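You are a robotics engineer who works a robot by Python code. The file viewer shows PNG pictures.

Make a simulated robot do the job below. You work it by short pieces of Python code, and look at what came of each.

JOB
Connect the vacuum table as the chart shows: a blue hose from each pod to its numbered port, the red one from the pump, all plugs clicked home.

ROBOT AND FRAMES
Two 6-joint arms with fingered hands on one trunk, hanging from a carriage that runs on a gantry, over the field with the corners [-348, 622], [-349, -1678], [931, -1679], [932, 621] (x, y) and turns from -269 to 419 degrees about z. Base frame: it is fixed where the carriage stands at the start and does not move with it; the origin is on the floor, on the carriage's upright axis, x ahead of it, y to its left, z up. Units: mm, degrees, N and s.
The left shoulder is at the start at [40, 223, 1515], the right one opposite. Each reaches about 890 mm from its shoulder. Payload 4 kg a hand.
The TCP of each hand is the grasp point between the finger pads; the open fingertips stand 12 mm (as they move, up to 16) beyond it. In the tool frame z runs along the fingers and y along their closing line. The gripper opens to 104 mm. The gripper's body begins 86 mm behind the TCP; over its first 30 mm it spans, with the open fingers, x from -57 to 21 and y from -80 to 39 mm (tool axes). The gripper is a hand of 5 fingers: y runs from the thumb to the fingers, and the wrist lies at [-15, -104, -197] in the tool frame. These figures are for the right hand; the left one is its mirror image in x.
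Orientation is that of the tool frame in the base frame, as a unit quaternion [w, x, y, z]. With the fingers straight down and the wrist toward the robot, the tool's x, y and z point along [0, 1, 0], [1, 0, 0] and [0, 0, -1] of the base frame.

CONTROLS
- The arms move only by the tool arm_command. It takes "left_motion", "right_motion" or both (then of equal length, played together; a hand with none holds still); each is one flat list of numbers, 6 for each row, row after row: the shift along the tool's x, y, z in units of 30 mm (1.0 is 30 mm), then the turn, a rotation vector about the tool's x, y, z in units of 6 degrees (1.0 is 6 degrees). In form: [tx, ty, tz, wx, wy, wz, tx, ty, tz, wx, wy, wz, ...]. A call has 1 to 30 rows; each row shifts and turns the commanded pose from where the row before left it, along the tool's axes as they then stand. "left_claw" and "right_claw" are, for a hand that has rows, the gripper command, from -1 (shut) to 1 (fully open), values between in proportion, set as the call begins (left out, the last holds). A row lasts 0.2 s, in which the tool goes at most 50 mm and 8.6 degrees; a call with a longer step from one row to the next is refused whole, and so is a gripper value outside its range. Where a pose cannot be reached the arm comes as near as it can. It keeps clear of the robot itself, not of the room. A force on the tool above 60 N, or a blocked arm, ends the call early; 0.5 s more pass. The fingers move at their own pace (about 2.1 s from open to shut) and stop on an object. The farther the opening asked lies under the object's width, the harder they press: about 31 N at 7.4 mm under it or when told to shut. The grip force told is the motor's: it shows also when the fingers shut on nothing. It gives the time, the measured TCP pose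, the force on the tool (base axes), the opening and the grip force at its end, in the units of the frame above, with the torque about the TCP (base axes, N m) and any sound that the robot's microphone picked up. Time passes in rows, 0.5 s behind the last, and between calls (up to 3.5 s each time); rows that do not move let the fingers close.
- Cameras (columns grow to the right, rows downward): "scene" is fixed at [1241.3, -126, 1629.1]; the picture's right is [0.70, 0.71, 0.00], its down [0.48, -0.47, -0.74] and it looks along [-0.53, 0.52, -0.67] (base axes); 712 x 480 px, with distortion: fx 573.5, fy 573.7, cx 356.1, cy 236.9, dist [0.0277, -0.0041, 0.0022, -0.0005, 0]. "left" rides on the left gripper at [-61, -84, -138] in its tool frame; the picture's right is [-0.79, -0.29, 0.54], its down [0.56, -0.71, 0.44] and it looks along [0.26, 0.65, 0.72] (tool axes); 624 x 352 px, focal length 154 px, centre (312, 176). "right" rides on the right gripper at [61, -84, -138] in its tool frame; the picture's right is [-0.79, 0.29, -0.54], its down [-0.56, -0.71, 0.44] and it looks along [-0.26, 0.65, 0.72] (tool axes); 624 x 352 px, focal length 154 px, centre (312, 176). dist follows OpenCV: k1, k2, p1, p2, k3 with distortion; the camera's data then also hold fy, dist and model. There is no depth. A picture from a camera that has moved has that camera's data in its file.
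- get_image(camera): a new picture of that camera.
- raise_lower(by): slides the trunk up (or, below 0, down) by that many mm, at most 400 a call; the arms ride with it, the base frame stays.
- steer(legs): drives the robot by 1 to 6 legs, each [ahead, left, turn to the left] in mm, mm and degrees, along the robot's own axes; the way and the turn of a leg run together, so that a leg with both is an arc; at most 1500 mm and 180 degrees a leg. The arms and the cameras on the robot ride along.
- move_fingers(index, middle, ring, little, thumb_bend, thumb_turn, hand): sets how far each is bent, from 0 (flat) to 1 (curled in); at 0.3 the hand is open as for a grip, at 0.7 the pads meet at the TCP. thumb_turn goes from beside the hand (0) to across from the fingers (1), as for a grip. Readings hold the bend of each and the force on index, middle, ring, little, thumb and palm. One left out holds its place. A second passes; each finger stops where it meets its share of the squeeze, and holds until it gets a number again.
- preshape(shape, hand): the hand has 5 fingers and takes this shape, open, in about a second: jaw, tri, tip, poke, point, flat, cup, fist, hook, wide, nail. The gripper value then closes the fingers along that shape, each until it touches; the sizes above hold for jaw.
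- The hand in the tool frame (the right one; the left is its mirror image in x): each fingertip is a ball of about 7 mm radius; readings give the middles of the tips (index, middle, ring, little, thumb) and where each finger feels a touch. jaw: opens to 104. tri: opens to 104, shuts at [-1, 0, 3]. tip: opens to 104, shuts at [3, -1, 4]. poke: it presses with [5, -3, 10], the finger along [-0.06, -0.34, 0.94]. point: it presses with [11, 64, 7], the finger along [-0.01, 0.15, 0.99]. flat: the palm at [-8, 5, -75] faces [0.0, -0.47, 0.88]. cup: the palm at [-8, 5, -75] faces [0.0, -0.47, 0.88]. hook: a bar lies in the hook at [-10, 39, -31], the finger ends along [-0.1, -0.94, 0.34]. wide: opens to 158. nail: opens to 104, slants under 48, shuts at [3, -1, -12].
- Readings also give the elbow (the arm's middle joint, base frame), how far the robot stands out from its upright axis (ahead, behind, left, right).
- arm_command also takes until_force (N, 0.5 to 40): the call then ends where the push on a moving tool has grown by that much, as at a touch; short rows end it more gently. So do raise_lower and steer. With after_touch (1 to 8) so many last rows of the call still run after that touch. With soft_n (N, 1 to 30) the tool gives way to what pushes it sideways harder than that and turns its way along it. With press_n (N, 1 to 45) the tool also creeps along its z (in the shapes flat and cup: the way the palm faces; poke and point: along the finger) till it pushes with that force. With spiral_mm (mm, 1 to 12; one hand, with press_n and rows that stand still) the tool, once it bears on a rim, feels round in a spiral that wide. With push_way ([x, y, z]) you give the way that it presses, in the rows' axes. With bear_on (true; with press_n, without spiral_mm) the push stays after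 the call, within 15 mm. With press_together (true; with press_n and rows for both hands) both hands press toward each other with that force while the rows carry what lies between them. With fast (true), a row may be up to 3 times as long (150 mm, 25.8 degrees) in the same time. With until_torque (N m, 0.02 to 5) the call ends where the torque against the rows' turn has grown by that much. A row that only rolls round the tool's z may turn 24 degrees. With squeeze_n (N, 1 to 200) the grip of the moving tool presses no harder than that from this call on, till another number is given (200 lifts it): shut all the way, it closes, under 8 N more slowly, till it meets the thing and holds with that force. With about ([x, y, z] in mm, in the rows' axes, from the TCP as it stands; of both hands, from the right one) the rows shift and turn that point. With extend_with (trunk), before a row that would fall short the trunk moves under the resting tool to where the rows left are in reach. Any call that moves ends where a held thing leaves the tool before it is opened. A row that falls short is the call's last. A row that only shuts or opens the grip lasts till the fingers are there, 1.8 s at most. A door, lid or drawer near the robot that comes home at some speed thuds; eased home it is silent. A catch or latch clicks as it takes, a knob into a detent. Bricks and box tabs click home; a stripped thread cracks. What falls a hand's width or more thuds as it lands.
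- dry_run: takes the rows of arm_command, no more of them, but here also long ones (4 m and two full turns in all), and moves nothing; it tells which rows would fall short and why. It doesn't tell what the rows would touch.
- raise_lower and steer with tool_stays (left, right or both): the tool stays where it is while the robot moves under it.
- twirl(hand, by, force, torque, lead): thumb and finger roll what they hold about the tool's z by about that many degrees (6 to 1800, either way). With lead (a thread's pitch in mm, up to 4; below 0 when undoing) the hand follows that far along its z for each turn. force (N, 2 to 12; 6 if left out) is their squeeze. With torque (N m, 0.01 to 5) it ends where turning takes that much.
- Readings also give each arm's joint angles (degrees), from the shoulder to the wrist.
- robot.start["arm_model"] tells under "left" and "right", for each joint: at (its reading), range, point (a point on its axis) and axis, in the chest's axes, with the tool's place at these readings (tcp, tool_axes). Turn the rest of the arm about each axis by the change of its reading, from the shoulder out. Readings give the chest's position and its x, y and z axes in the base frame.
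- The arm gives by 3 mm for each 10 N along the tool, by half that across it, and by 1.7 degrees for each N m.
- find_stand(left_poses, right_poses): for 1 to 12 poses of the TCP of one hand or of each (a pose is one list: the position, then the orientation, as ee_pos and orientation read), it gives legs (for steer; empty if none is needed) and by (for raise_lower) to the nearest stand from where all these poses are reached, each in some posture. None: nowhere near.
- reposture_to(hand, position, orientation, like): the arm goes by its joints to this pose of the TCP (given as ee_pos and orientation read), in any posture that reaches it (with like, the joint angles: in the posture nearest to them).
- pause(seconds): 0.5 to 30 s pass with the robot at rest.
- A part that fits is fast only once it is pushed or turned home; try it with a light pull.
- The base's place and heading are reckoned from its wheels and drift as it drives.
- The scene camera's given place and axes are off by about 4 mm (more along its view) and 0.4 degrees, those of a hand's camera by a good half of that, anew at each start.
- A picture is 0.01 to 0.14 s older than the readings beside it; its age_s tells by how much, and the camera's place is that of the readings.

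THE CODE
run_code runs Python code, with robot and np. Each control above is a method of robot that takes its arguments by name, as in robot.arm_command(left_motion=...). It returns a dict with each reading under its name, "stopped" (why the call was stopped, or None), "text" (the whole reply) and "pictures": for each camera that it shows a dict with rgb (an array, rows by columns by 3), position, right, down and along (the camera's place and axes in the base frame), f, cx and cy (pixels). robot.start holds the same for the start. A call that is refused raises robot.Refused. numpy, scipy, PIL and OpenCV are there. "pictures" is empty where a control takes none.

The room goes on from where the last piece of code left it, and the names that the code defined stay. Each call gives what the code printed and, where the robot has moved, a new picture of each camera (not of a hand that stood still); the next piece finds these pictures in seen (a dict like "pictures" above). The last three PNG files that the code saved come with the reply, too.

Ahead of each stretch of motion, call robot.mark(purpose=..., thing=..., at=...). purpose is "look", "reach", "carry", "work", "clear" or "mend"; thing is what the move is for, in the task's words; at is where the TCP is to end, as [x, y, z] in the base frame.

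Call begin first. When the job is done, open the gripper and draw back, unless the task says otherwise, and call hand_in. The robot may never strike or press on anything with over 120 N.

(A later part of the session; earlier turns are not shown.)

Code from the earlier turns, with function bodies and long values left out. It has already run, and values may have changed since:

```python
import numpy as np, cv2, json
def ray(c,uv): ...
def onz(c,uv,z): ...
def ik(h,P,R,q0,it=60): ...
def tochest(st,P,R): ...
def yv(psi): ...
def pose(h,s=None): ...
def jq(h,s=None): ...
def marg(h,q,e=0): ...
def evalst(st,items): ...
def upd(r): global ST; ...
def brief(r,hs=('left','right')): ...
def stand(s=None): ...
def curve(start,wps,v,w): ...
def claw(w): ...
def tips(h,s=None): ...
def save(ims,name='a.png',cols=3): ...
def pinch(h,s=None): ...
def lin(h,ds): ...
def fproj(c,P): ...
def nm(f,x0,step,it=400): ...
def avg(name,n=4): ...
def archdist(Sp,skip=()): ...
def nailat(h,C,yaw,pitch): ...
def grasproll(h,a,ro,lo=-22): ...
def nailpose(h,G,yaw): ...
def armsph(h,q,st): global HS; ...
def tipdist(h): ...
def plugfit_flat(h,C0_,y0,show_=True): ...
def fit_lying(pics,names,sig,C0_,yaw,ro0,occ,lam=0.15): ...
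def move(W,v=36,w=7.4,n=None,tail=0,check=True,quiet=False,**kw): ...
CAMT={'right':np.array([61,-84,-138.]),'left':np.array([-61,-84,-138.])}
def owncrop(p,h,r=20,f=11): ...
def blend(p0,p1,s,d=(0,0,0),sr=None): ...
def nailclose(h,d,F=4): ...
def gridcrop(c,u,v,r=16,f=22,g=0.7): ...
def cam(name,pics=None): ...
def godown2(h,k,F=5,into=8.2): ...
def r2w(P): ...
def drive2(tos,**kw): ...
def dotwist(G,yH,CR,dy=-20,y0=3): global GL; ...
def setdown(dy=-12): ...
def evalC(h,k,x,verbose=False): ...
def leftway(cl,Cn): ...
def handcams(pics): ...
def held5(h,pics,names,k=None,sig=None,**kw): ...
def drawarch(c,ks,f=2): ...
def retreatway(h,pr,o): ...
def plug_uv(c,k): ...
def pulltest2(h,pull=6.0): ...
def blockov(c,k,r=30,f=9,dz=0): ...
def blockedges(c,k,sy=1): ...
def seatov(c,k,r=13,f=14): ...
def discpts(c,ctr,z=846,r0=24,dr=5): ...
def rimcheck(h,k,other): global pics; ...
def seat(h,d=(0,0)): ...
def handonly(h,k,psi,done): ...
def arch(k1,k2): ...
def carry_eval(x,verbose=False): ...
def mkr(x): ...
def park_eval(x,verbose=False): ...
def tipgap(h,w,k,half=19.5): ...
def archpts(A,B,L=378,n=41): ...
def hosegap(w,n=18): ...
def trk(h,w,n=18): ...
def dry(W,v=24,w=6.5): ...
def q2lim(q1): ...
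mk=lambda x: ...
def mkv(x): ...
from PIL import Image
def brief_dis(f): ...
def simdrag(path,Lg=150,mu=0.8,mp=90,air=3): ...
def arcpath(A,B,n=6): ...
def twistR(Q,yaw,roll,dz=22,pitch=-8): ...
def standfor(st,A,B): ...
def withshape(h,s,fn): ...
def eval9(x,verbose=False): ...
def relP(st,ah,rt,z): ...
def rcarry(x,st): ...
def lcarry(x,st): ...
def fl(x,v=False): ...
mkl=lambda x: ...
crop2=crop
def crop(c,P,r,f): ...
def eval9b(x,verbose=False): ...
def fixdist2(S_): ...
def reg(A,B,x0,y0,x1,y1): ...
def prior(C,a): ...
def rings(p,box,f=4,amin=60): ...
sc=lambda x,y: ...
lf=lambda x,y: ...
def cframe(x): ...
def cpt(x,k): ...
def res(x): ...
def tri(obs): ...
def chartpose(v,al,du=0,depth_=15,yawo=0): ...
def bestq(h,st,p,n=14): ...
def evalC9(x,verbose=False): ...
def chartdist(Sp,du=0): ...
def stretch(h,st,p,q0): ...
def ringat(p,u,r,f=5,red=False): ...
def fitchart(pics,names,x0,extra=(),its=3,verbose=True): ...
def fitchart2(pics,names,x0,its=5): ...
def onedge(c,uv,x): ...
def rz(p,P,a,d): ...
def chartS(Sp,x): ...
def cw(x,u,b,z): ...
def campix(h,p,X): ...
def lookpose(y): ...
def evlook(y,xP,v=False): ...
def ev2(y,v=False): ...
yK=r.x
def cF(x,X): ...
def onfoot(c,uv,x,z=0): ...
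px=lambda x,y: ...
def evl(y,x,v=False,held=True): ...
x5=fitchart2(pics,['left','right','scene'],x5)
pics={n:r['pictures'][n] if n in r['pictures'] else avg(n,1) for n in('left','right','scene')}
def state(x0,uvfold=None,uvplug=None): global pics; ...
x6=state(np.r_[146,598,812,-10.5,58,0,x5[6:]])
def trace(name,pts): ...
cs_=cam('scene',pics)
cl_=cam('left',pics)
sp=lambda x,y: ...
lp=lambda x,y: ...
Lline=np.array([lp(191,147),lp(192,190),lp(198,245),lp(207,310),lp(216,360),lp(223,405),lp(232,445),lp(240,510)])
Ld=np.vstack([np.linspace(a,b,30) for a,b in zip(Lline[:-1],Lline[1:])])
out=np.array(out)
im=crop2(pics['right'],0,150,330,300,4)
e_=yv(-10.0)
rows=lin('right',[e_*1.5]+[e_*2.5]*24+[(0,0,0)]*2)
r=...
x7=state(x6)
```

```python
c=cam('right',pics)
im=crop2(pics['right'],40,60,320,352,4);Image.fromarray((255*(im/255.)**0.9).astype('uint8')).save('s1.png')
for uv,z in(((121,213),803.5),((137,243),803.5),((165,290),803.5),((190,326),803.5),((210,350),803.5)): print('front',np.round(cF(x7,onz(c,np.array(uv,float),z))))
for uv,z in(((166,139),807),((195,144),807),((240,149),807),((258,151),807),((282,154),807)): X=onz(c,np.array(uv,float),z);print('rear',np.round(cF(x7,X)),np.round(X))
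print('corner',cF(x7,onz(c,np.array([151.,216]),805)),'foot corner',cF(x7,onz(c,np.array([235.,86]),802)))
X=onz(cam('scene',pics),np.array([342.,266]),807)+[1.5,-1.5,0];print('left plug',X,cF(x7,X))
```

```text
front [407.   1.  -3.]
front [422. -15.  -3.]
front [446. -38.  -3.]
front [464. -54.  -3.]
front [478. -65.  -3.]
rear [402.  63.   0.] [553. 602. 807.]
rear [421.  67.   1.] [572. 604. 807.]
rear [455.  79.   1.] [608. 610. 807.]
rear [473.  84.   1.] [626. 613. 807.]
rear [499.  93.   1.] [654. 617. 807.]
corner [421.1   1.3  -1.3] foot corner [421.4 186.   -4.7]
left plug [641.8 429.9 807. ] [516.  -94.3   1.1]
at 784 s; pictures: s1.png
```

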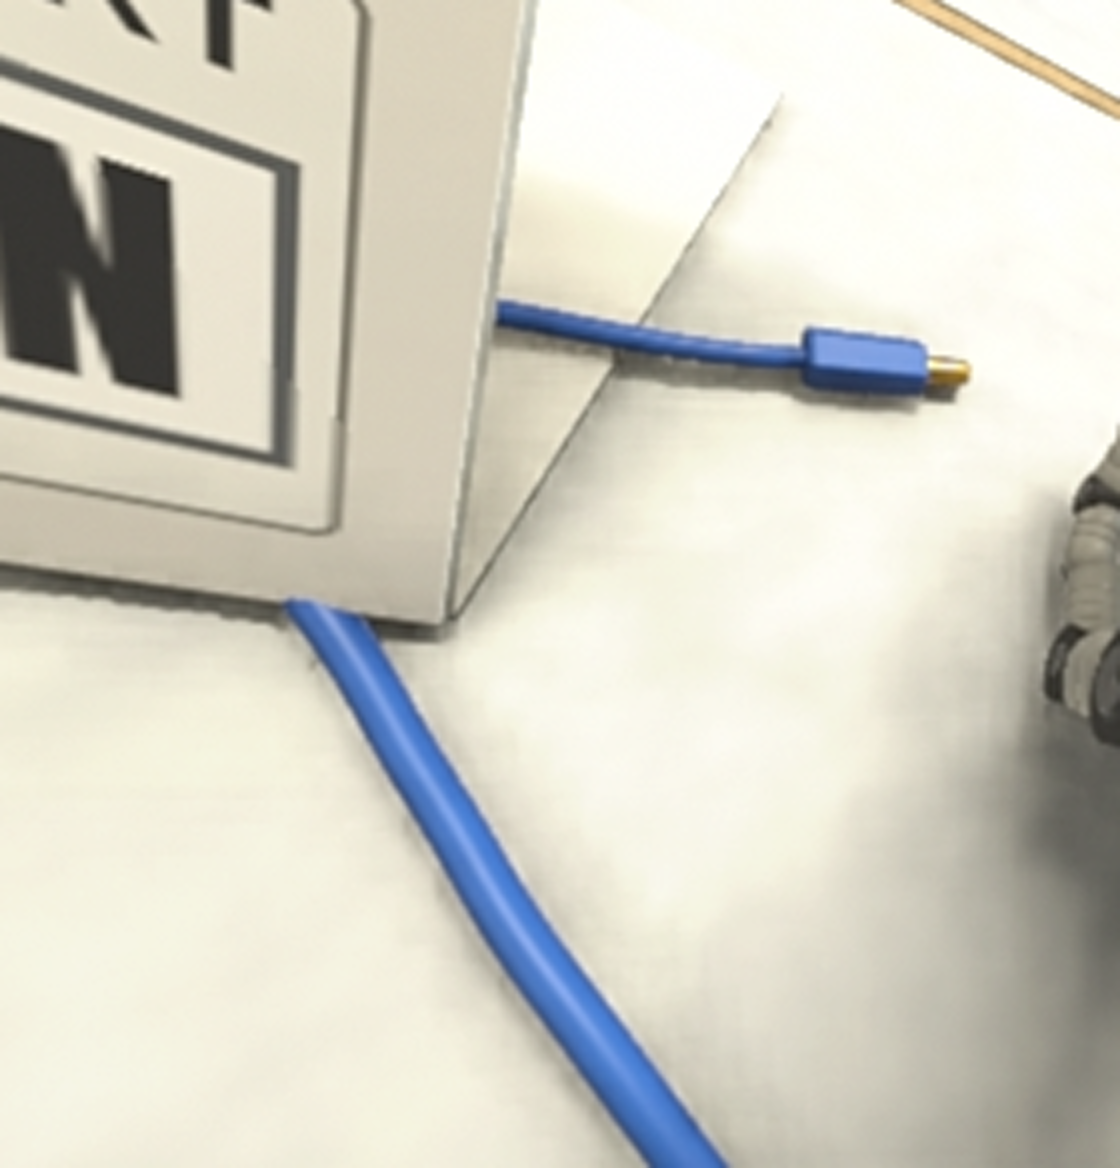

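```python
def evl(y,x,v=False,T=np.array([336,57,5.])):
    p=lookpose(y);m,q=evalst(stand(),[('right',[p],[45,14,35,55,-55,-60])]);S=armsph('right',q[0],stand());ch=chartS(S,x).min();cp=p[0]+p[1]@CAMT['right'];f_=cF(x,cp)
    nn=lambda F:-0.866*F[1]+0.5*F[2]+5;s=(421-T[0])/(f_[0]-T[0]) if f_[0]>421 else 1;vis=-nn(T+(f_-T)*s)
    uv=campix('right',p,cw(x,*T));d=np.linalg.norm(T-f_);zmin=(S[:,2]-S[:,3]).min()
    if v: print(np.round(y),'m %.1f chart %.0f arch %.0f vis %.0f d %.0f zmin %.0f'%(m,ch,archdist(S),vis,d,zmin),np.round(f_),uv,np.round(q[0]),stretch('right',stand(),p,q[0]))
    return -min(m,7)+2*max(0,30-q[0][2])/3+0.3*max(0,28-ch)+0.3*max(0,40-archdist(S))+0.3*max(0,18-vis)+0.03*d+0.05*max(0,60-uv[0])+0.05*max(0,40-uv[1])+0.05*max(0,uv[1]-320)+0.1*max(0,uv[0]-260)+0.3*max(0,820-zmin)+0.01*(abs(y[4])+abs(y[5]))+0.01*abs(y[3])
for y0 in([640,700,835,50,-5,10],[620,690,835,70,-20,0]):
    r=nm(lambda y:evl(y,x7),y0,[15,15,8,10,10,10],350);print('%.1f'%r.fun,end=' ');evl(r.x,x7,True);yK=r.x if y0[3]==50 or r.fun<fK else yK;fK=r.fun
```

```text
-1.0 [603. 740. 841.  61. -24.  21.] m 9.3 chart 28 arch 83 vis 20 d 162 zmin 820 [478.  61.  84.] [57.9 42.6] [  44.   14.   30.   84.  -48. -106.] 0
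-1.2 [576. 712. 862.  80. -56.  24.] m 9.2 chart 28 arch 104 vis 18 d 139 zmin 820 [470.  28.  30.] [185.9  44.2] [  30.   17.   45.  115.  -52. -144.] 12
at 784 s; pictures: none, as the robot has not moved
```

```python
yK=np.array([600,728,846,64,-30,20.]);evl(yK,x7,True)
pk=lookpose(yK);p0=pose('right');wr=[blend(p0,pk,0.45,(28,0,18),0.4),pk]
cv=curve(p0,wr,36,7.4)[0];q=jq('right');o=[]
for t in np.linspace(0,1,11):
    q,e=ik('right',*tochest(stand(),*cv(t)),q);S=armsph('right',q,stand());o.append((round(marg('right',q,e),1),int(chartS(S,x7).min()),int(archdist(S)),int((S[:,2]-S[:,3]).min())))
print(o,dry({'right':wr},26,7))
```

```text
[600. 728. 846.  64. -30.  20.] m 12.0 chart 30 arch 94 vis 14 d 158 zmin 825 [476.  46.  78.] [105.4  44.6] [  34.   14.   48.   82.  -46. -102.] 18
[(np.float64(14.9), 87, 108, 807), (np.float64(13.6), 86, 100, 817), (np.float64(12.4), 85, 98, 827), (np.float64(11.3), 82, 101, 833), (np.float64(10.1), 78, 107, 834), (np.float64(9.3), 72, 109, 832), (np.float64(8.9), 65, 110, 830), (np.float64(9.0), 58, 109, 829), (np.float64(9.6), 47, 102, 827), (np.float64(10.6), 39, 96, 826), (np.float64(12.0), 30, 94, 825)] every row is in reach
at 784 s; pictures: scene
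```

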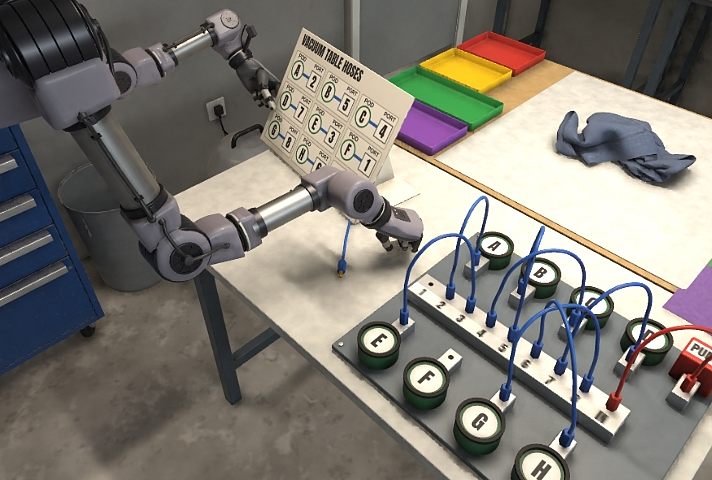

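```python
robot.mark(purpose='look',thing='where the last hose is caught in the chart\'s foot',at=[float(x) for x in pk[0]])
r=move({'right':wr},v=26,w=7,right_claw=claw(22),tail=1)
pics={n:avg(n,6) for n in('left','right','scene')};x8=fitchart2(pics,['left','right','scene'],x7)
im=crop2(pics['right'],0,0,260,200,5);Image.fromarray((255*(im/255.)**0.75).astype('uint8')).save('s1.png')
```

```text
t 787.7 stopped: None | base [262.7, 72.6, 84.2] chest [261.4, 73.6, 1331.1]
  right pos [599.2, 738.8, 838.2] F [-0.4, 0.6, 0.3] M [0.0, 0.01, -0.06] w 21.1 grip 0.0 ff [0.0, 0.0, 0.0, 0.0, 0.0, 0.0] q [  34.5   14.5   47.3   82.5  -46.5 -102.9]
   > left_touch: [[-5.1, 2.9, 4.0], -, -, -, [0.4, 0.5, 1.5]]
   > right joints allow a turn about the tool's z of: [40.0, -20.0]
chart [145.8 601.9 808.9 -10.6  59.3   0.1] rms 1.28 BR [559.7 524.4 808. ] lA lB lC lD lE sA sB sC sD sE sF sG sH
at 788 s; pictures: scene, right, s1.png
```

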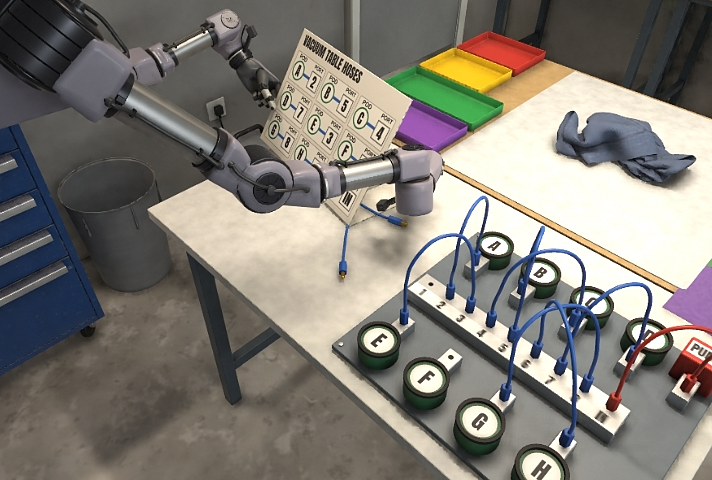

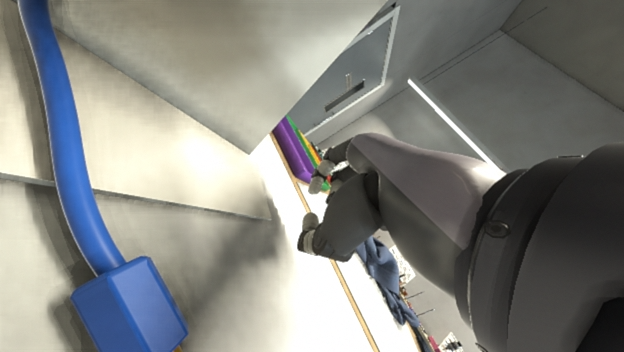

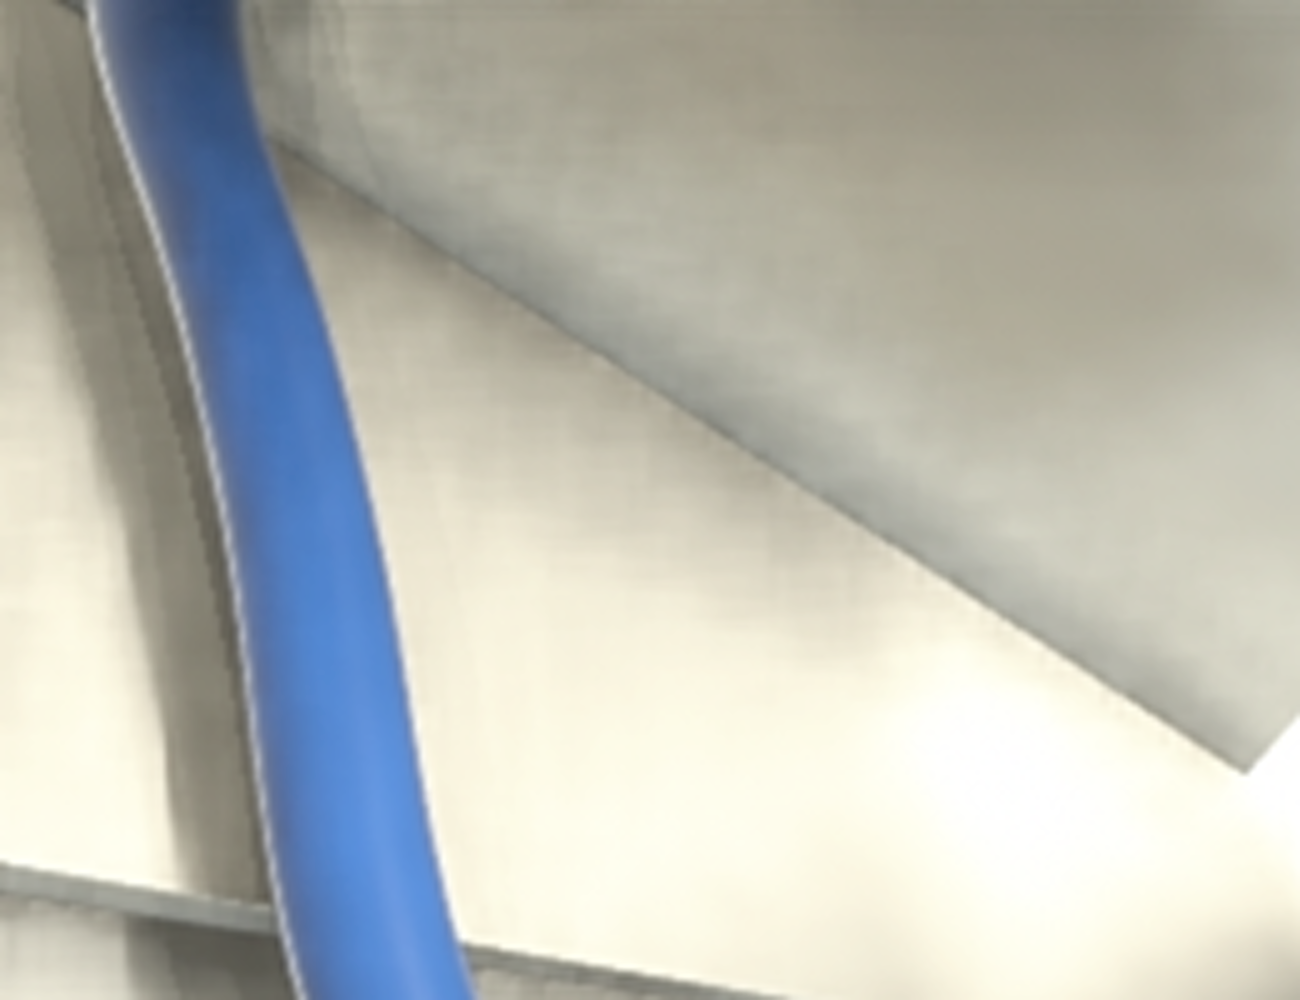

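```python
c=cam('right',pics);print('cam',cF(x8,c['position']))
for uv in((250,154),(150,91),(55,28),(14,1),(0,173),(150,198),(272,220)): print(uv,np.round(onfoot(c,uv,x8,-3)))
def onside(c,uv,x,u=339):
    o,d=ray(c,np.array(uv,float));a=cF(x,o);b=cF(x,o+d)-a;return a+b*(u-a[0])/b[0]
print('hose ray on brace side',onside(c,(33,1),x8))
def evl2(y,x,T,v=False):
    p=lookpose(y);m,q=evalst(stand(),[('right',[p],jq('right'))]);S=armsph('right',q[0],stand());ch=chartS(S,x).min();cp=p[0]+p[1]@CAMT['right'];f_=cF(x,cp)
    nn=lambda F:-0.866*F[1]+0.5*F[2]+5;s=(421-T[0])/(f_[0]-T[0]) if f_[0]>421 else 1;vis=-nn(T+(f_-T)*s)
    uv=campix('right',p,cw(x,*T));d=np.linalg.norm(T-f_);zmin=(S[:,2]-S[:,3]).min()
    if v: print(np.round(y),'m %.1f chart %.0f arch %.0f vis %.0f d %.0f zmin %.0f'%(m,ch,archdist(S),vis,d,zmin),np.round(f_),uv,np.round(q[0]))
    return -min(m,7)+0.3*max(0,24-ch)+0.3*max(0,14-vis)+0.03*d+0.05*max(0,110-uv[0])+0.08*max(0,75-uv[1])+0.1*max(0,uv[0]-260)+0.3*max(0,822-zmin)+np.sum(((y-yK)/[40,40,40,25,25,25])**2)
T=np.array([339,48,8.]);r=nm(lambda y:evl2(y,x8,T),yK,[10,10,8,8,8,8],300);evl2(r.x,x8,T,True);evl2(yK,x8,T,True);yK2=r.x
```

```text
cam [476.   58.7  76.5]
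(250, 154) [334. 189.  -3.]
(150, 91) [339.  91.  -3.]
(55, 28) [338.  55.  -3.]
(14, 1) [338.  46.  -3.]
(0, 173) [422.  65.  -3.]
(150, 198) [421.  98.  -3.]
(272, 220) [422. 196.  -3.]
hose ray on brace side [339.   48.1   2.6]
[584. 713. 849.  70. -27.  26.] m 12.9 chart 24 arch 83 vis 14 d 159 zmin 825 [482.  50.  76.] [110.5  75. ] [  37.   16.   41.   92.  -55. -109.]
[600. 728. 846.  64. -30.  20.] m 12.0 chart 30 arch 94 vis 18 d 153 zmin 825 [475.  60.  77.] [36.3 -8.4] [  34.   14.   48.   82.  -46. -102.]
at 788 s; pictures: none, as the robot has not moved
```

```python
pk=lookpose(yK2)
robot.mark(purpose='look',thing='where the last hose is caught in the chart\'s foot',at=[float(x) for x in pk[0]])
r=move({'right':[pk]},v=14,w=4,tail=1)
pics={n:avg(n,6) for n in('left','right','scene')};x8=fitchart2(pics,['left','right','scene'],x8)
im=crop2(pics['right'],20,0,240,190,6);Image.fromarray((255*(im/255.)**0.75).astype('uint8')).save('s1.png')
```

```text
t 789.1 stopped: None | base [262.7, 72.6, 84.2] chest [261.4, 73.7, 1331.2]
  right pos [583.7, 724.1, 841.5] F [0.2, -0.1, 0.4] M [0.0, 0.01, 0.01] w 21.1 grip 0.1 ff [0.1, 0.0, 0.0, 0.0, 0.0, 0.0] q [  36.7   16.1   41.3   91.4  -55.  -108.4]
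   > left_touch: [[-4.5, 2.2, 3.3], -, -, -, [0.2, 0.6, 2.0]]
   > right joints allow a turn about the tool's z of: [50.0, -10.0]
chart [145.8 601.8 808.8 -10.6  59.2   0.1] rms 1.28 BR [559.8 524.4 808.1] lA lB lC lD lE sA sB sC sD sE sF sG sH
at 789 s; pictures: scene, right, s1.png
```

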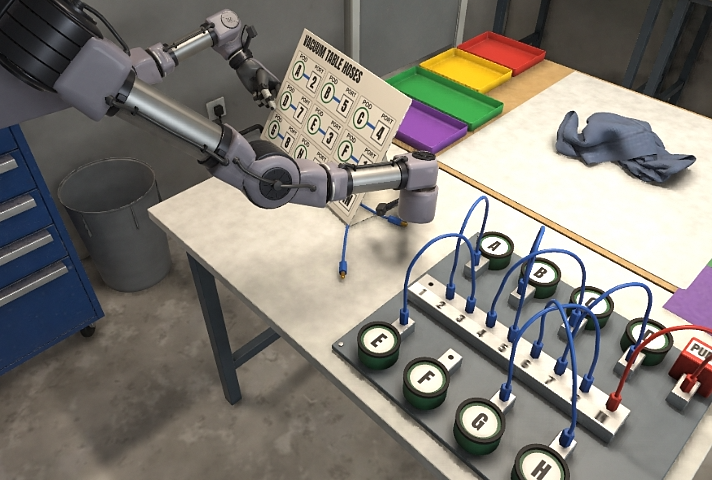

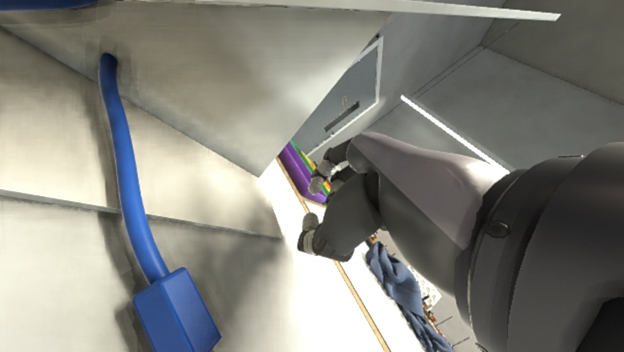

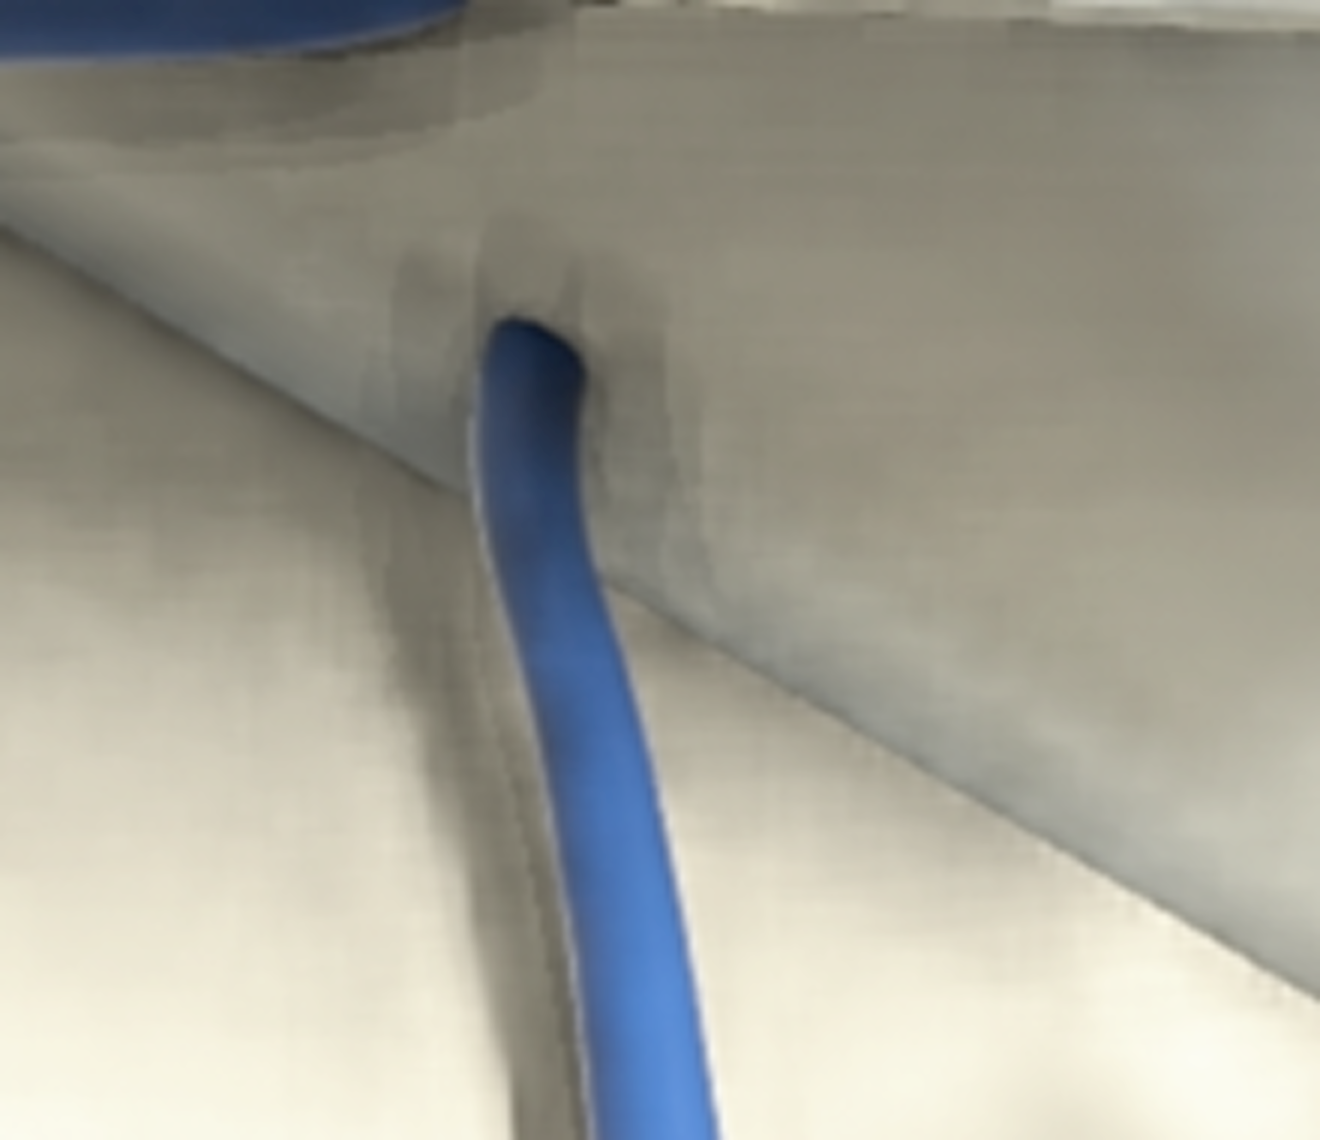

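```python
c=cam('right',pics);print('cam',cF(x8,c['position']))
pp=lambda x,y:(20+(x+.5)/6-.5,(y+.5)/6-.5)
print('rear entry',onside(c,pp(535,345),x8),'base',onside(c,pp(300,405),x8),onside(c,pp(1000,815),x8))
print('front strand tip',onside(c,pp(460,5),x8),'its lower edge',[np.round(onfoot(c,pp(*u),x8,z)) for u in((300,48),(0,58)) for z in(5,15,25)])
print('rib rear top',onside(c,(388,14),x8),'rear bottom',onside(c,(259,177),x8))
im=crop2(pics['right'],0,0,160,60,8);Image.fromarray((255*(im/255.)**0.7).astype('uint8')).save('s1.png')
Image.fromarray(crop2(pics['scene'],320,190,420,290,9)).save('s2.png')
```

```text
cam [483.1  49.2  75.7]
rear entry [339.   44.5  14.4] base [339.   38.4  -3.4] [339.   96.5  -2.9]
front strand tip [339.   31.4  34.4] its lower edge [array([289.,  21.,   5.]), array([316.,  25.,  15.]), array([344.,  29.,  25.]), array([331.,  19.,   5.]), array([353.,  24.,  15.]), array([374.,  28.,  25.])]
rib rear top [339.  123.7 195.5] rear bottom [339.  183.6  -0.9]
at 789 s; pictures: s1.png, s2.png
```

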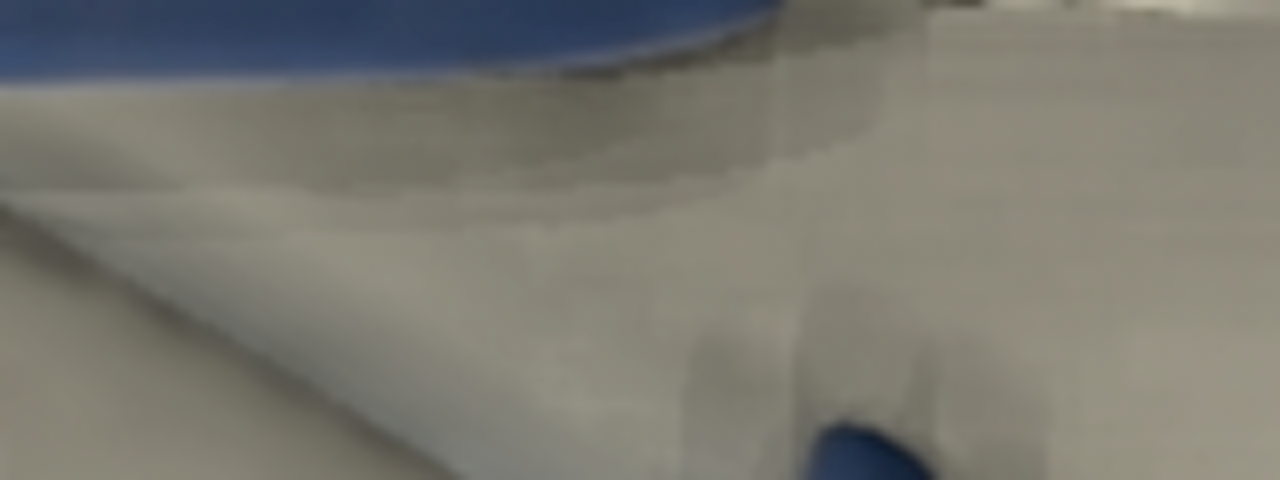

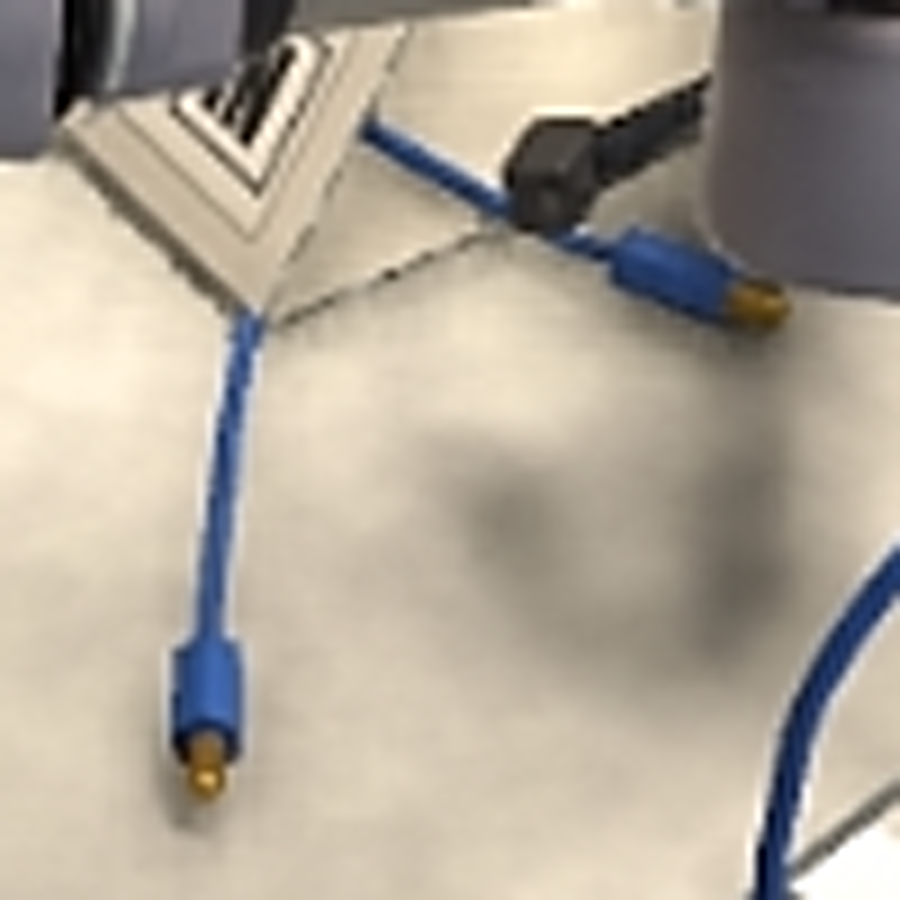

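```python
cs_=cam('scene',pics);cl_=cam('left',pics)
Cf,af,rf,ims=fit_lying(pics,['scene','left'],[0.8,0.8],[642,430,807.1],-52,0,());save(ims);yf=np.degrees(np.arctan2(af[1],af[0]));print(Cf,yf,rf,grasproll('right',af,rf))
for yw in(yf,yf+8):
    hv=nailpose('right',Cf*[1,1,0]+[0,0,826]-2*yv(yf),yw);m,q=evalst(stand(),[('right',[hv],[0,5,100,-40,-55,60])]);print(yw,m,np.round(q[0]),chartS(armsph('right',q[0],stand()),x8).min())
```

```text
fit C [644.4 429.3 808.4] axis [ 73. -68.   5.] roll 23 offs [0.  0.1 0.8 1.1] score 210 | alts [(167, [-2.8, 0.0, -1.7]), (173, [-1.9, 0.1, -0.4]), (178, [-0.1, 0.2, -1.1]), (139, [-2.4, 1.0, -1.2])]
[644.4 429.3 808.4] -42.64946791707977 22.70288327294216 -7.2971167270578405
-42.64946791707977 9.062666899353346 [-12.  -2. 104. -35. -68.  58.] 119.55308658007968
-34.64946791707977 11.15391675634192 [-13.   0. 106. -29. -64.  51.] 117.62625376242619
at 789 s; pictures: a.png
```

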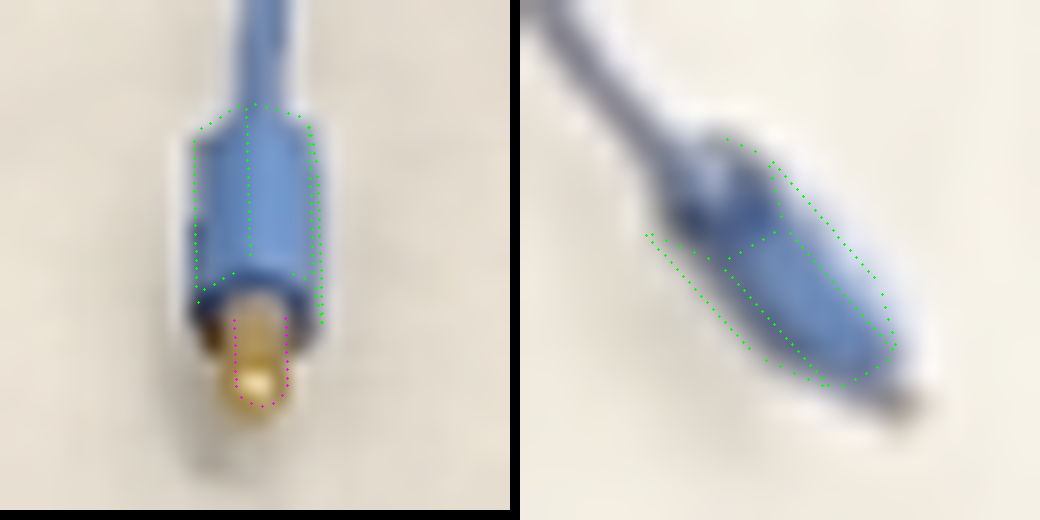

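```python
yf=-44;Gf=np.array([644.,429.5,807.1])-2*yv(yf)
hv=nailpose('right',Gf+[0,0,19],yf)
wr=[lookpose([645,680,856,40,-16,10]),lookpose([672,560,856,-8,-4,0]),hv]
cv=curve(pose('right'),wr,36,7.4)[0];q=jq('right');o=[]
for t in np.linspace(0,1,13):
    q,e=ik('right',*tochest(stand(),*cv(t)),q);S=armsph('right',q,stand());o.append((int(marg('right',q,e)),int(chartS(S,x8).min()),int(archdist(S)),int((S[:,2]-S[:,3]).min())))
print(o,dry({'right':wr},32,7.4))
if min(a[1] for a in o)>20 and min(a[2] for a in o)>30:
    robot.mark(purpose='reach',thing='blue hose for pod F, front plug',at=[float(x) for x in nailpose('right',Gf,yf)[0]])
    r=move({'right':wr},v=32,w=7.4,right_claw=claw(21),tail=1)
    CR2,yR=plugfit_flat('right',np.array([644.,429.5,807.1]),yf)
```

```text
[(12, 24, 82, 824), (12, 39, 87, 830), (11, 49, 94, 836), (11, 51, 106, 841), (11, 51, 120, 843), (12, 55, 123, 844), (13, 64, 118, 845), (14, 73, 110, 846), (16, 83, 113, 847), (17, 90, 130, 845), (15, 94, 137, 838), (12, 102, 137, 828), (8, 118, 148, 817)] every row is in reach
t 793.2 stopped: None | base [262.7, 72.6, 84.2] chest [261.4, 73.7, 1331.2]
  right pos [646.0, 428.8, 815.1] F [-1.0, 0.0, -1.1] M [-0.01, 0.01, -0.01] w 21.3 grip 0.1 ff [0.0, 0.1, 0.0, 0.0, 0.0, 0.0] q [-11.2  -1.9 104.  -34.8 -68.9  59.1]
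   > left_touch: [[-5.4, 3.1, 3.5], -, -, -, [-1.2, 1.1, 3.0]]
   > right joints allow a turn about the tool's z of: [80.0, -170.0]
plug [642.3 424.5 807.1] -41.1 tips mid [643.5 430.8 827.5]
at 793 s; pictures: scene, right, a.png
```

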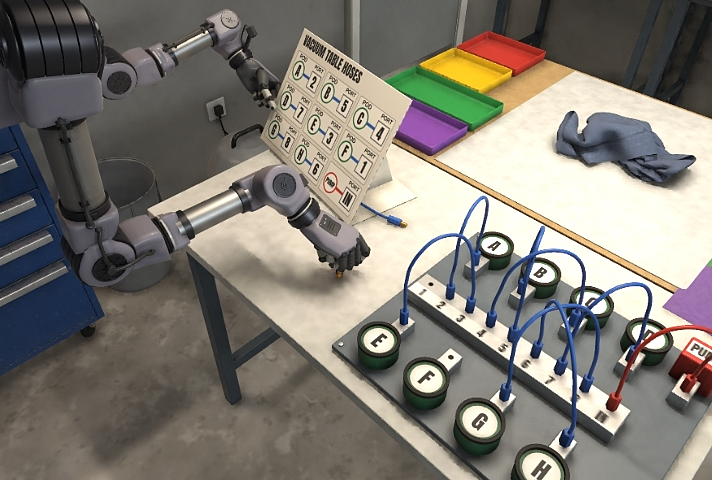

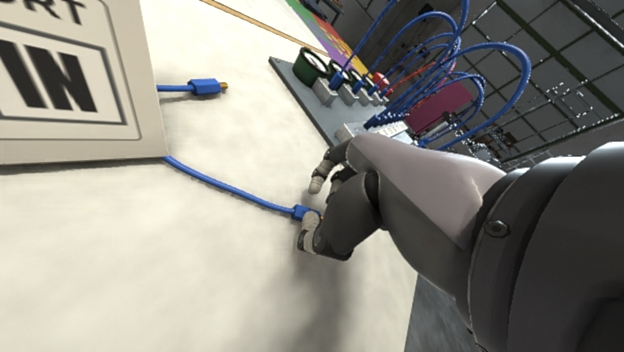

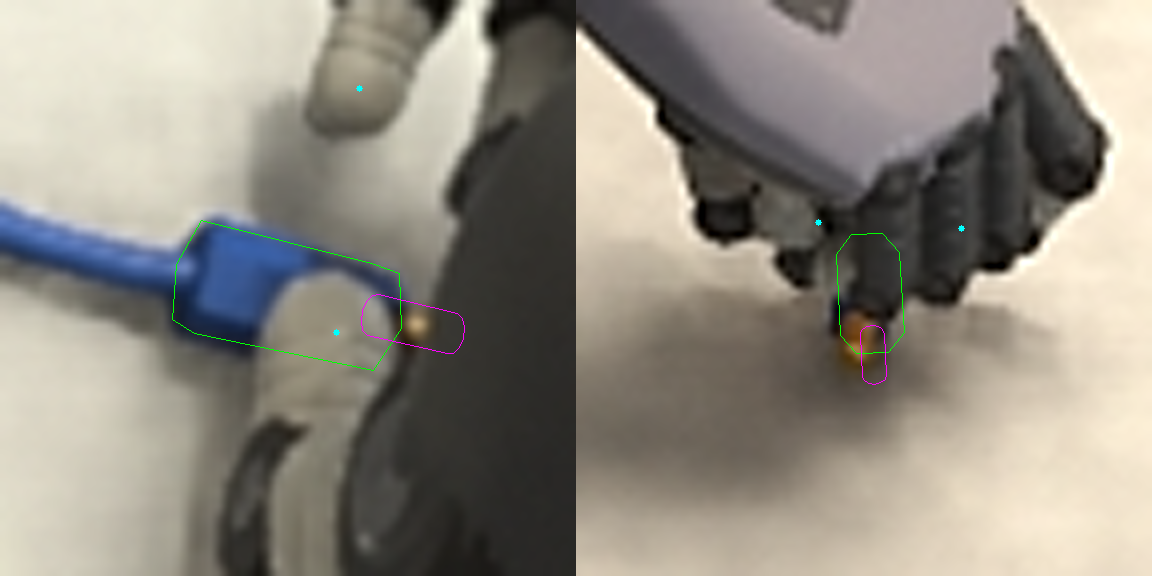

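```python
d=CR2-4*yv(-42)-tips('right')[[0,4]].mean(0);print(d)
r=upd(robot.arm_command(right_motion=lin('right',[(d[0]*0.7,d[1]*0.7,-3)])));d2=CR2-4*yv(-42)-tips('right')[[0,4]].mean(0);print(d2)
nailclose('right',d2)
pics={n:avg(n,2) for n in('right',)};save([owncrop(pics,'right',r=30,f=10)])
```

```text
[ -4.1  -3.6 -20.4]
[ -1.9  -0.8 -17. ]
F [-0.2, -1.8, 4.0] [[653.2, 440.4, 806.6], [626.0, 417.1, 807.1]] [0.0, 0.1, 0.0, 0.1, 4.0, 0.0] 795.4
t 798.0 stopped: None | base [262.7, 72.6, 84.2] chest [261.5, 73.8, 1331.1]
  right pos [642.2, 426.8, 793.6] F [-1.1, 0.8, 3.0] M [0.02, 0.04, 0.02] w 11.4 grip 5.2 ff [3.6, 0.0, 0.1, 0.0, 5.8, 0.0] q [-11.9  -2.5 100.6 -36.2 -65.5  61.5]
   > left_touch: [[-5.0, 3.2, 3.7], -, -, -, [-0.2, 1.1, 2.1]]
   > right_touch: [[6.5, 5.6, -12.5], -, -, -, [2.7, -13.0, -9.6]]
   > right joints allow a turn about the tool's z of: [80.0, -180.0]
right tips [  6.5  10.1 -11.9] [  0.  -15.2 -13.9] bend [0.74, 0.99, 1.0, 1.0, 0.5, 1.0] ff [3.6, 0.0, 0.1, 0.0, 5.8, 0.0] w 11.4 grip 5.2 ['right_touch: [[6.5, 5.6, -12.5], -, -, -, [2.7, -13.0, -9.6]]']
span 19.2 idx n [-3.9 -2.3  0.3] thumb n [ 0.7  3.6 -4.1] pts [643.2 434.7 806.5] [629.3 422.1 802.5]
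[[647.2 437.  806.2]
 [628.6 418.5 806.6]] dist 26.2
at 798 s; pictures: scene, right, a.png
```

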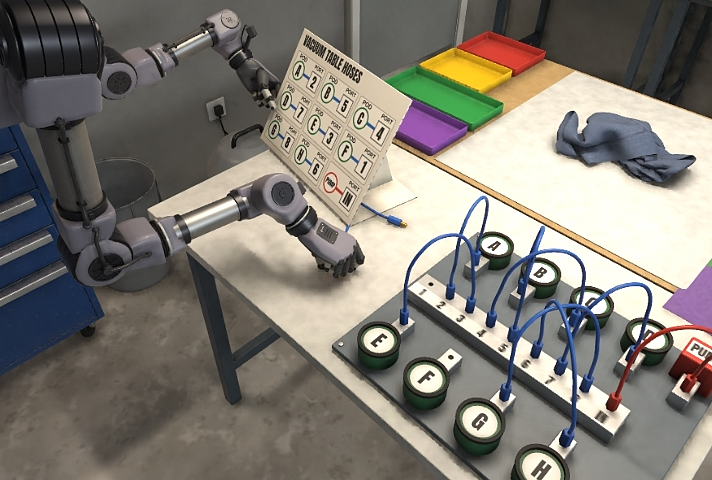

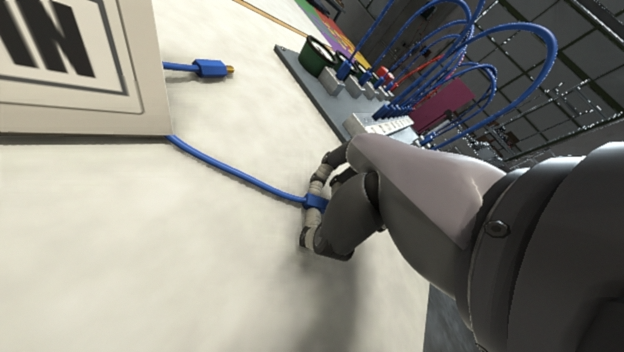

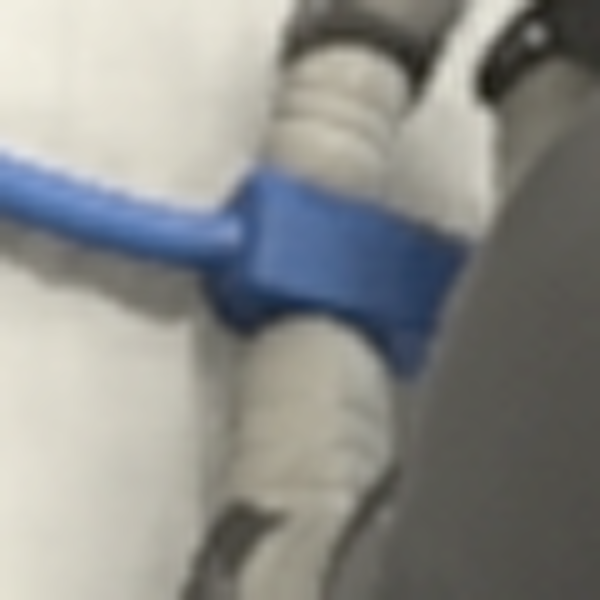

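```python
pics={n:avg(n,2) for n in('left','right','scene')};x9_=fitchart2(pics,['left','right','scene'],x8)
pR=pose('right');Gr=pR[0]+pR[1]@np.array([3.8,-1.8,-12.5]);P2=cw(x9_,339,30,36);L0=np.linalg.norm((Gr-P2)[:2]);hd0=np.degrees(np.arctan2(*(Gr-P2)[1::-1]));hdT=np.degrees(np.arctan2(*(P2-pinch('left'))[1::-1]));print(P2,L0,hd0,hdT)
wr=[]
for s,z in((0.08,814),(0.5,817),(1,817)):
    hd=hd0+(hdT-hd0)*s;Q=P2+yv(hd)*(L0+2*s);Q[2]=z;wr.append(nailat('right',Q,-44+(hdT+44)*s,2*s))
cv=curve(pose('right'),wr,36,7.4)[0];q=jq('right');o=[]
for t in np.linspace(0,1,7):
    q,e=ik('right',*tochest(stand(),*cv(t)),q);S=armsph('right',q,stand());o.append((int(marg('right',q,e)),int(chartS(S,x9_).min()),int(archdist(S)),int(fixdist2(S))))
print(o,wr[-1][0])
robot.mark(purpose='mend',thing='blue hose for pod F: lead its front end round the chart\'s corner',at=[float(x) for x in wr[-1][0]])
r=move({'right':wr},v=14,w=4.5,tail=1);print('dist %.1f'%tipdist('right'),r['left_contact_force'])
pics={n:avg(n,2) for n in('left','right','scene')};x9_=fitchart2(pics,['left','right','scene'],x9_);save([owncrop(pics,'right',r=30,f=10)])
```

```text
chart [145.  603.  808.2 -10.5  59.6   0.3] rms 1.39 BR [559.  526.1 805.8] lA lB lC lD lE sA sB sC sD sE sF sG sH sP 
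[484.  570.8 842. ] 209.8063740196172 -42.67484088033716 -13.689399836761469
[(8, 118, 154, 87), (11, 115, 139, 77), (14, 113, 127, 67), (16, 112, 121, 58), (16, 111, 120, 50), (15, 110, 113, 44), (15, 105, 105, 39)] [693.7 521.2 804.4]
t 800.3 stopped: None | base [262.7, 72.6, 84.2] chest [261.3, 73.6, 1331.2]
  right pos [693.4, 520.1, 803.6] F [-1.6, 0.3, -0.3] M [0.01, -0.05, 0.03] w 10.3 grip 5.2 ff [4.3, 0.0, 0.1, 0.1, 4.6, 0.1] q [ -0.9  12.5  93.4  -4.  -55.8  30.2]
   > left_touch: [[-4.7, 2.9, 4.1], -, -, -, [-1.7, 0.8, 2.1]]
   > right_touch: [[4.7, 4.9, -13.0], -, -, -, [1.4, -9.5, -12.1]]
   > right joints allow a turn about the tool's z of: [150.0, -180.0]
dist 26.3 [1.5, 0.1, -2.2]
chart [147.5 601.8 807.9  -7.8  59.6   0.3] rms 1.43 BR [564.7 544.3 805.6] lA lB lC lD lE sA sB sC sD sE sF sG sH sP
at 800 s; pictures: scene, right, a.png
```

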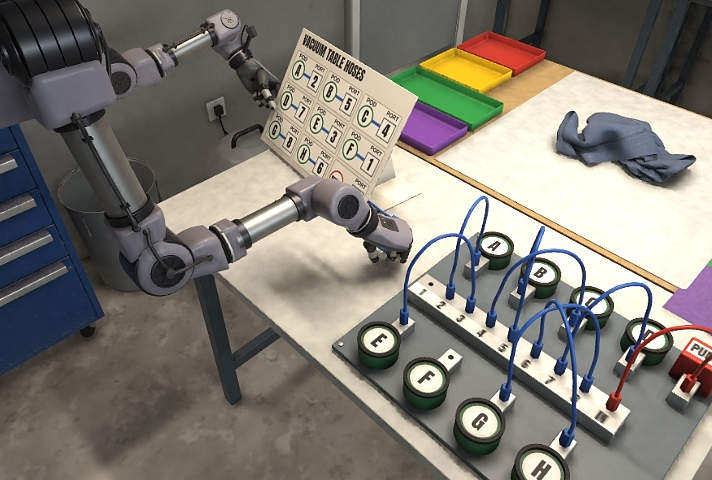

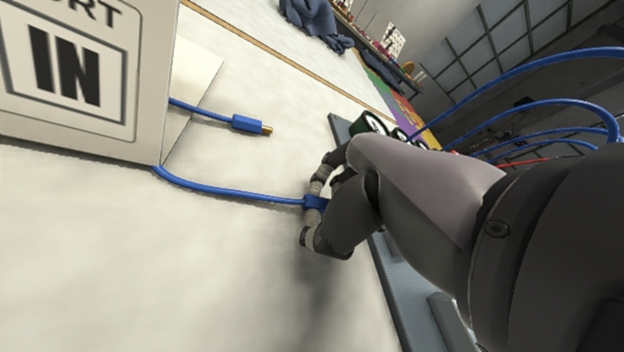

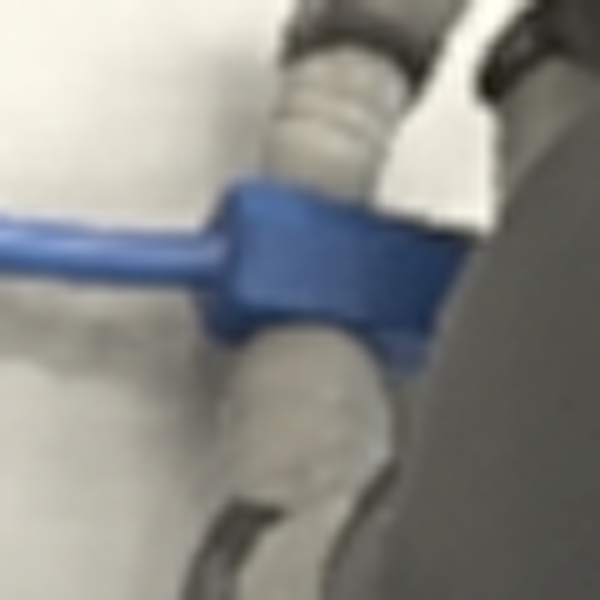

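```python
e_=-yv(-13);rowsL=lin('left',[e_*1.5]+[e_*2.5]*16+[(0,0,0)]*2)
robot.mark(purpose='mend',thing='chart: slide it off the last hose',at=[float(x) for x in pose('left')[0]+e_*41])
r=upd(robot.arm_command(right_motion=[0.]*12,right_claw=-1,squeeze_n=11));print('dist R %.1f'%tipdist('right'))
r=upd(robot.arm_command(left_motion=rowsL,until_force=7));brief(r,['left','right']);print('dist R %.1f'%tipdist('right'),[l for l in r['text'].split('\n') if 'heard' in l or 'left the' in l])
pics={n:avg(n,2) for n in('left','right','scene')};x9_=fitchart2(pics,['left','right','scene'],np.r_[x9_[:3]+(pose('left')[0]-[164,647,891]),x9_[3:]]);save([owncrop(pics,'right',r=30,f=10)])
Image.fromarray(crop2(pics['right'],60,60,320,240,4)).save('s1.png')
```

```text
dist R 23.6
t 803.4 stopped: stopped in row 9 (left hand): the force on the tool changed by as much as was asked; the commanded pose now lies on the row's line, as far along as the tool got | base [262.7, 72.6, 84.2] chest [261.4, 73.6, 1331.2]
  left pos [154.5, 649.9, 890.2] F [4.3, -1.5, -2.0] M [-0.07, 0.07, 0.05] w 0.0 grip 30.8 ff [29.7, 0.0, 0.0, 0.0, 28.7, 0.1] q [ 27.6   9.   72.   52.2 -87.2  40.2]
  right pos [688.5, 519.9, 802.3] F [-5.5, 0.4, -0.3] M [-0.03, -0.06, -0.03] w 7.5 grip 11.1 ff [10.1, 0.0, 0.0, 0.0, 10.4, 0.0] q [ -0.9  11.9  93.4  -4.5 -55.7  30.3]
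   > left_touch: [[-4.8, 2.5, 3.7], -, -, -, [-2.3, 0.2, 2.1]]
   > right_touch: [[5.0, 5.6, -12.3], -, -, -, [2.1, -8.6, -11.8]]
   > left joints allow a turn about the tool's z of: [60.0, -60.0]
   > stopped in row 9 (left hand): the force on the tool changed by as much as was asked; the commanded pose now lies on the row's line, as far along as the tool got
dist R 24.5 []
chart [134.4 604.2 808.5  -8.7  59.2   0.4] rms 1.80 BR [550.7 540.8 805.7] lA lB lD lE sA sB sC sD sE sF sH sP
at 806 s; pictures: scene, left, a.png, s1.png
```

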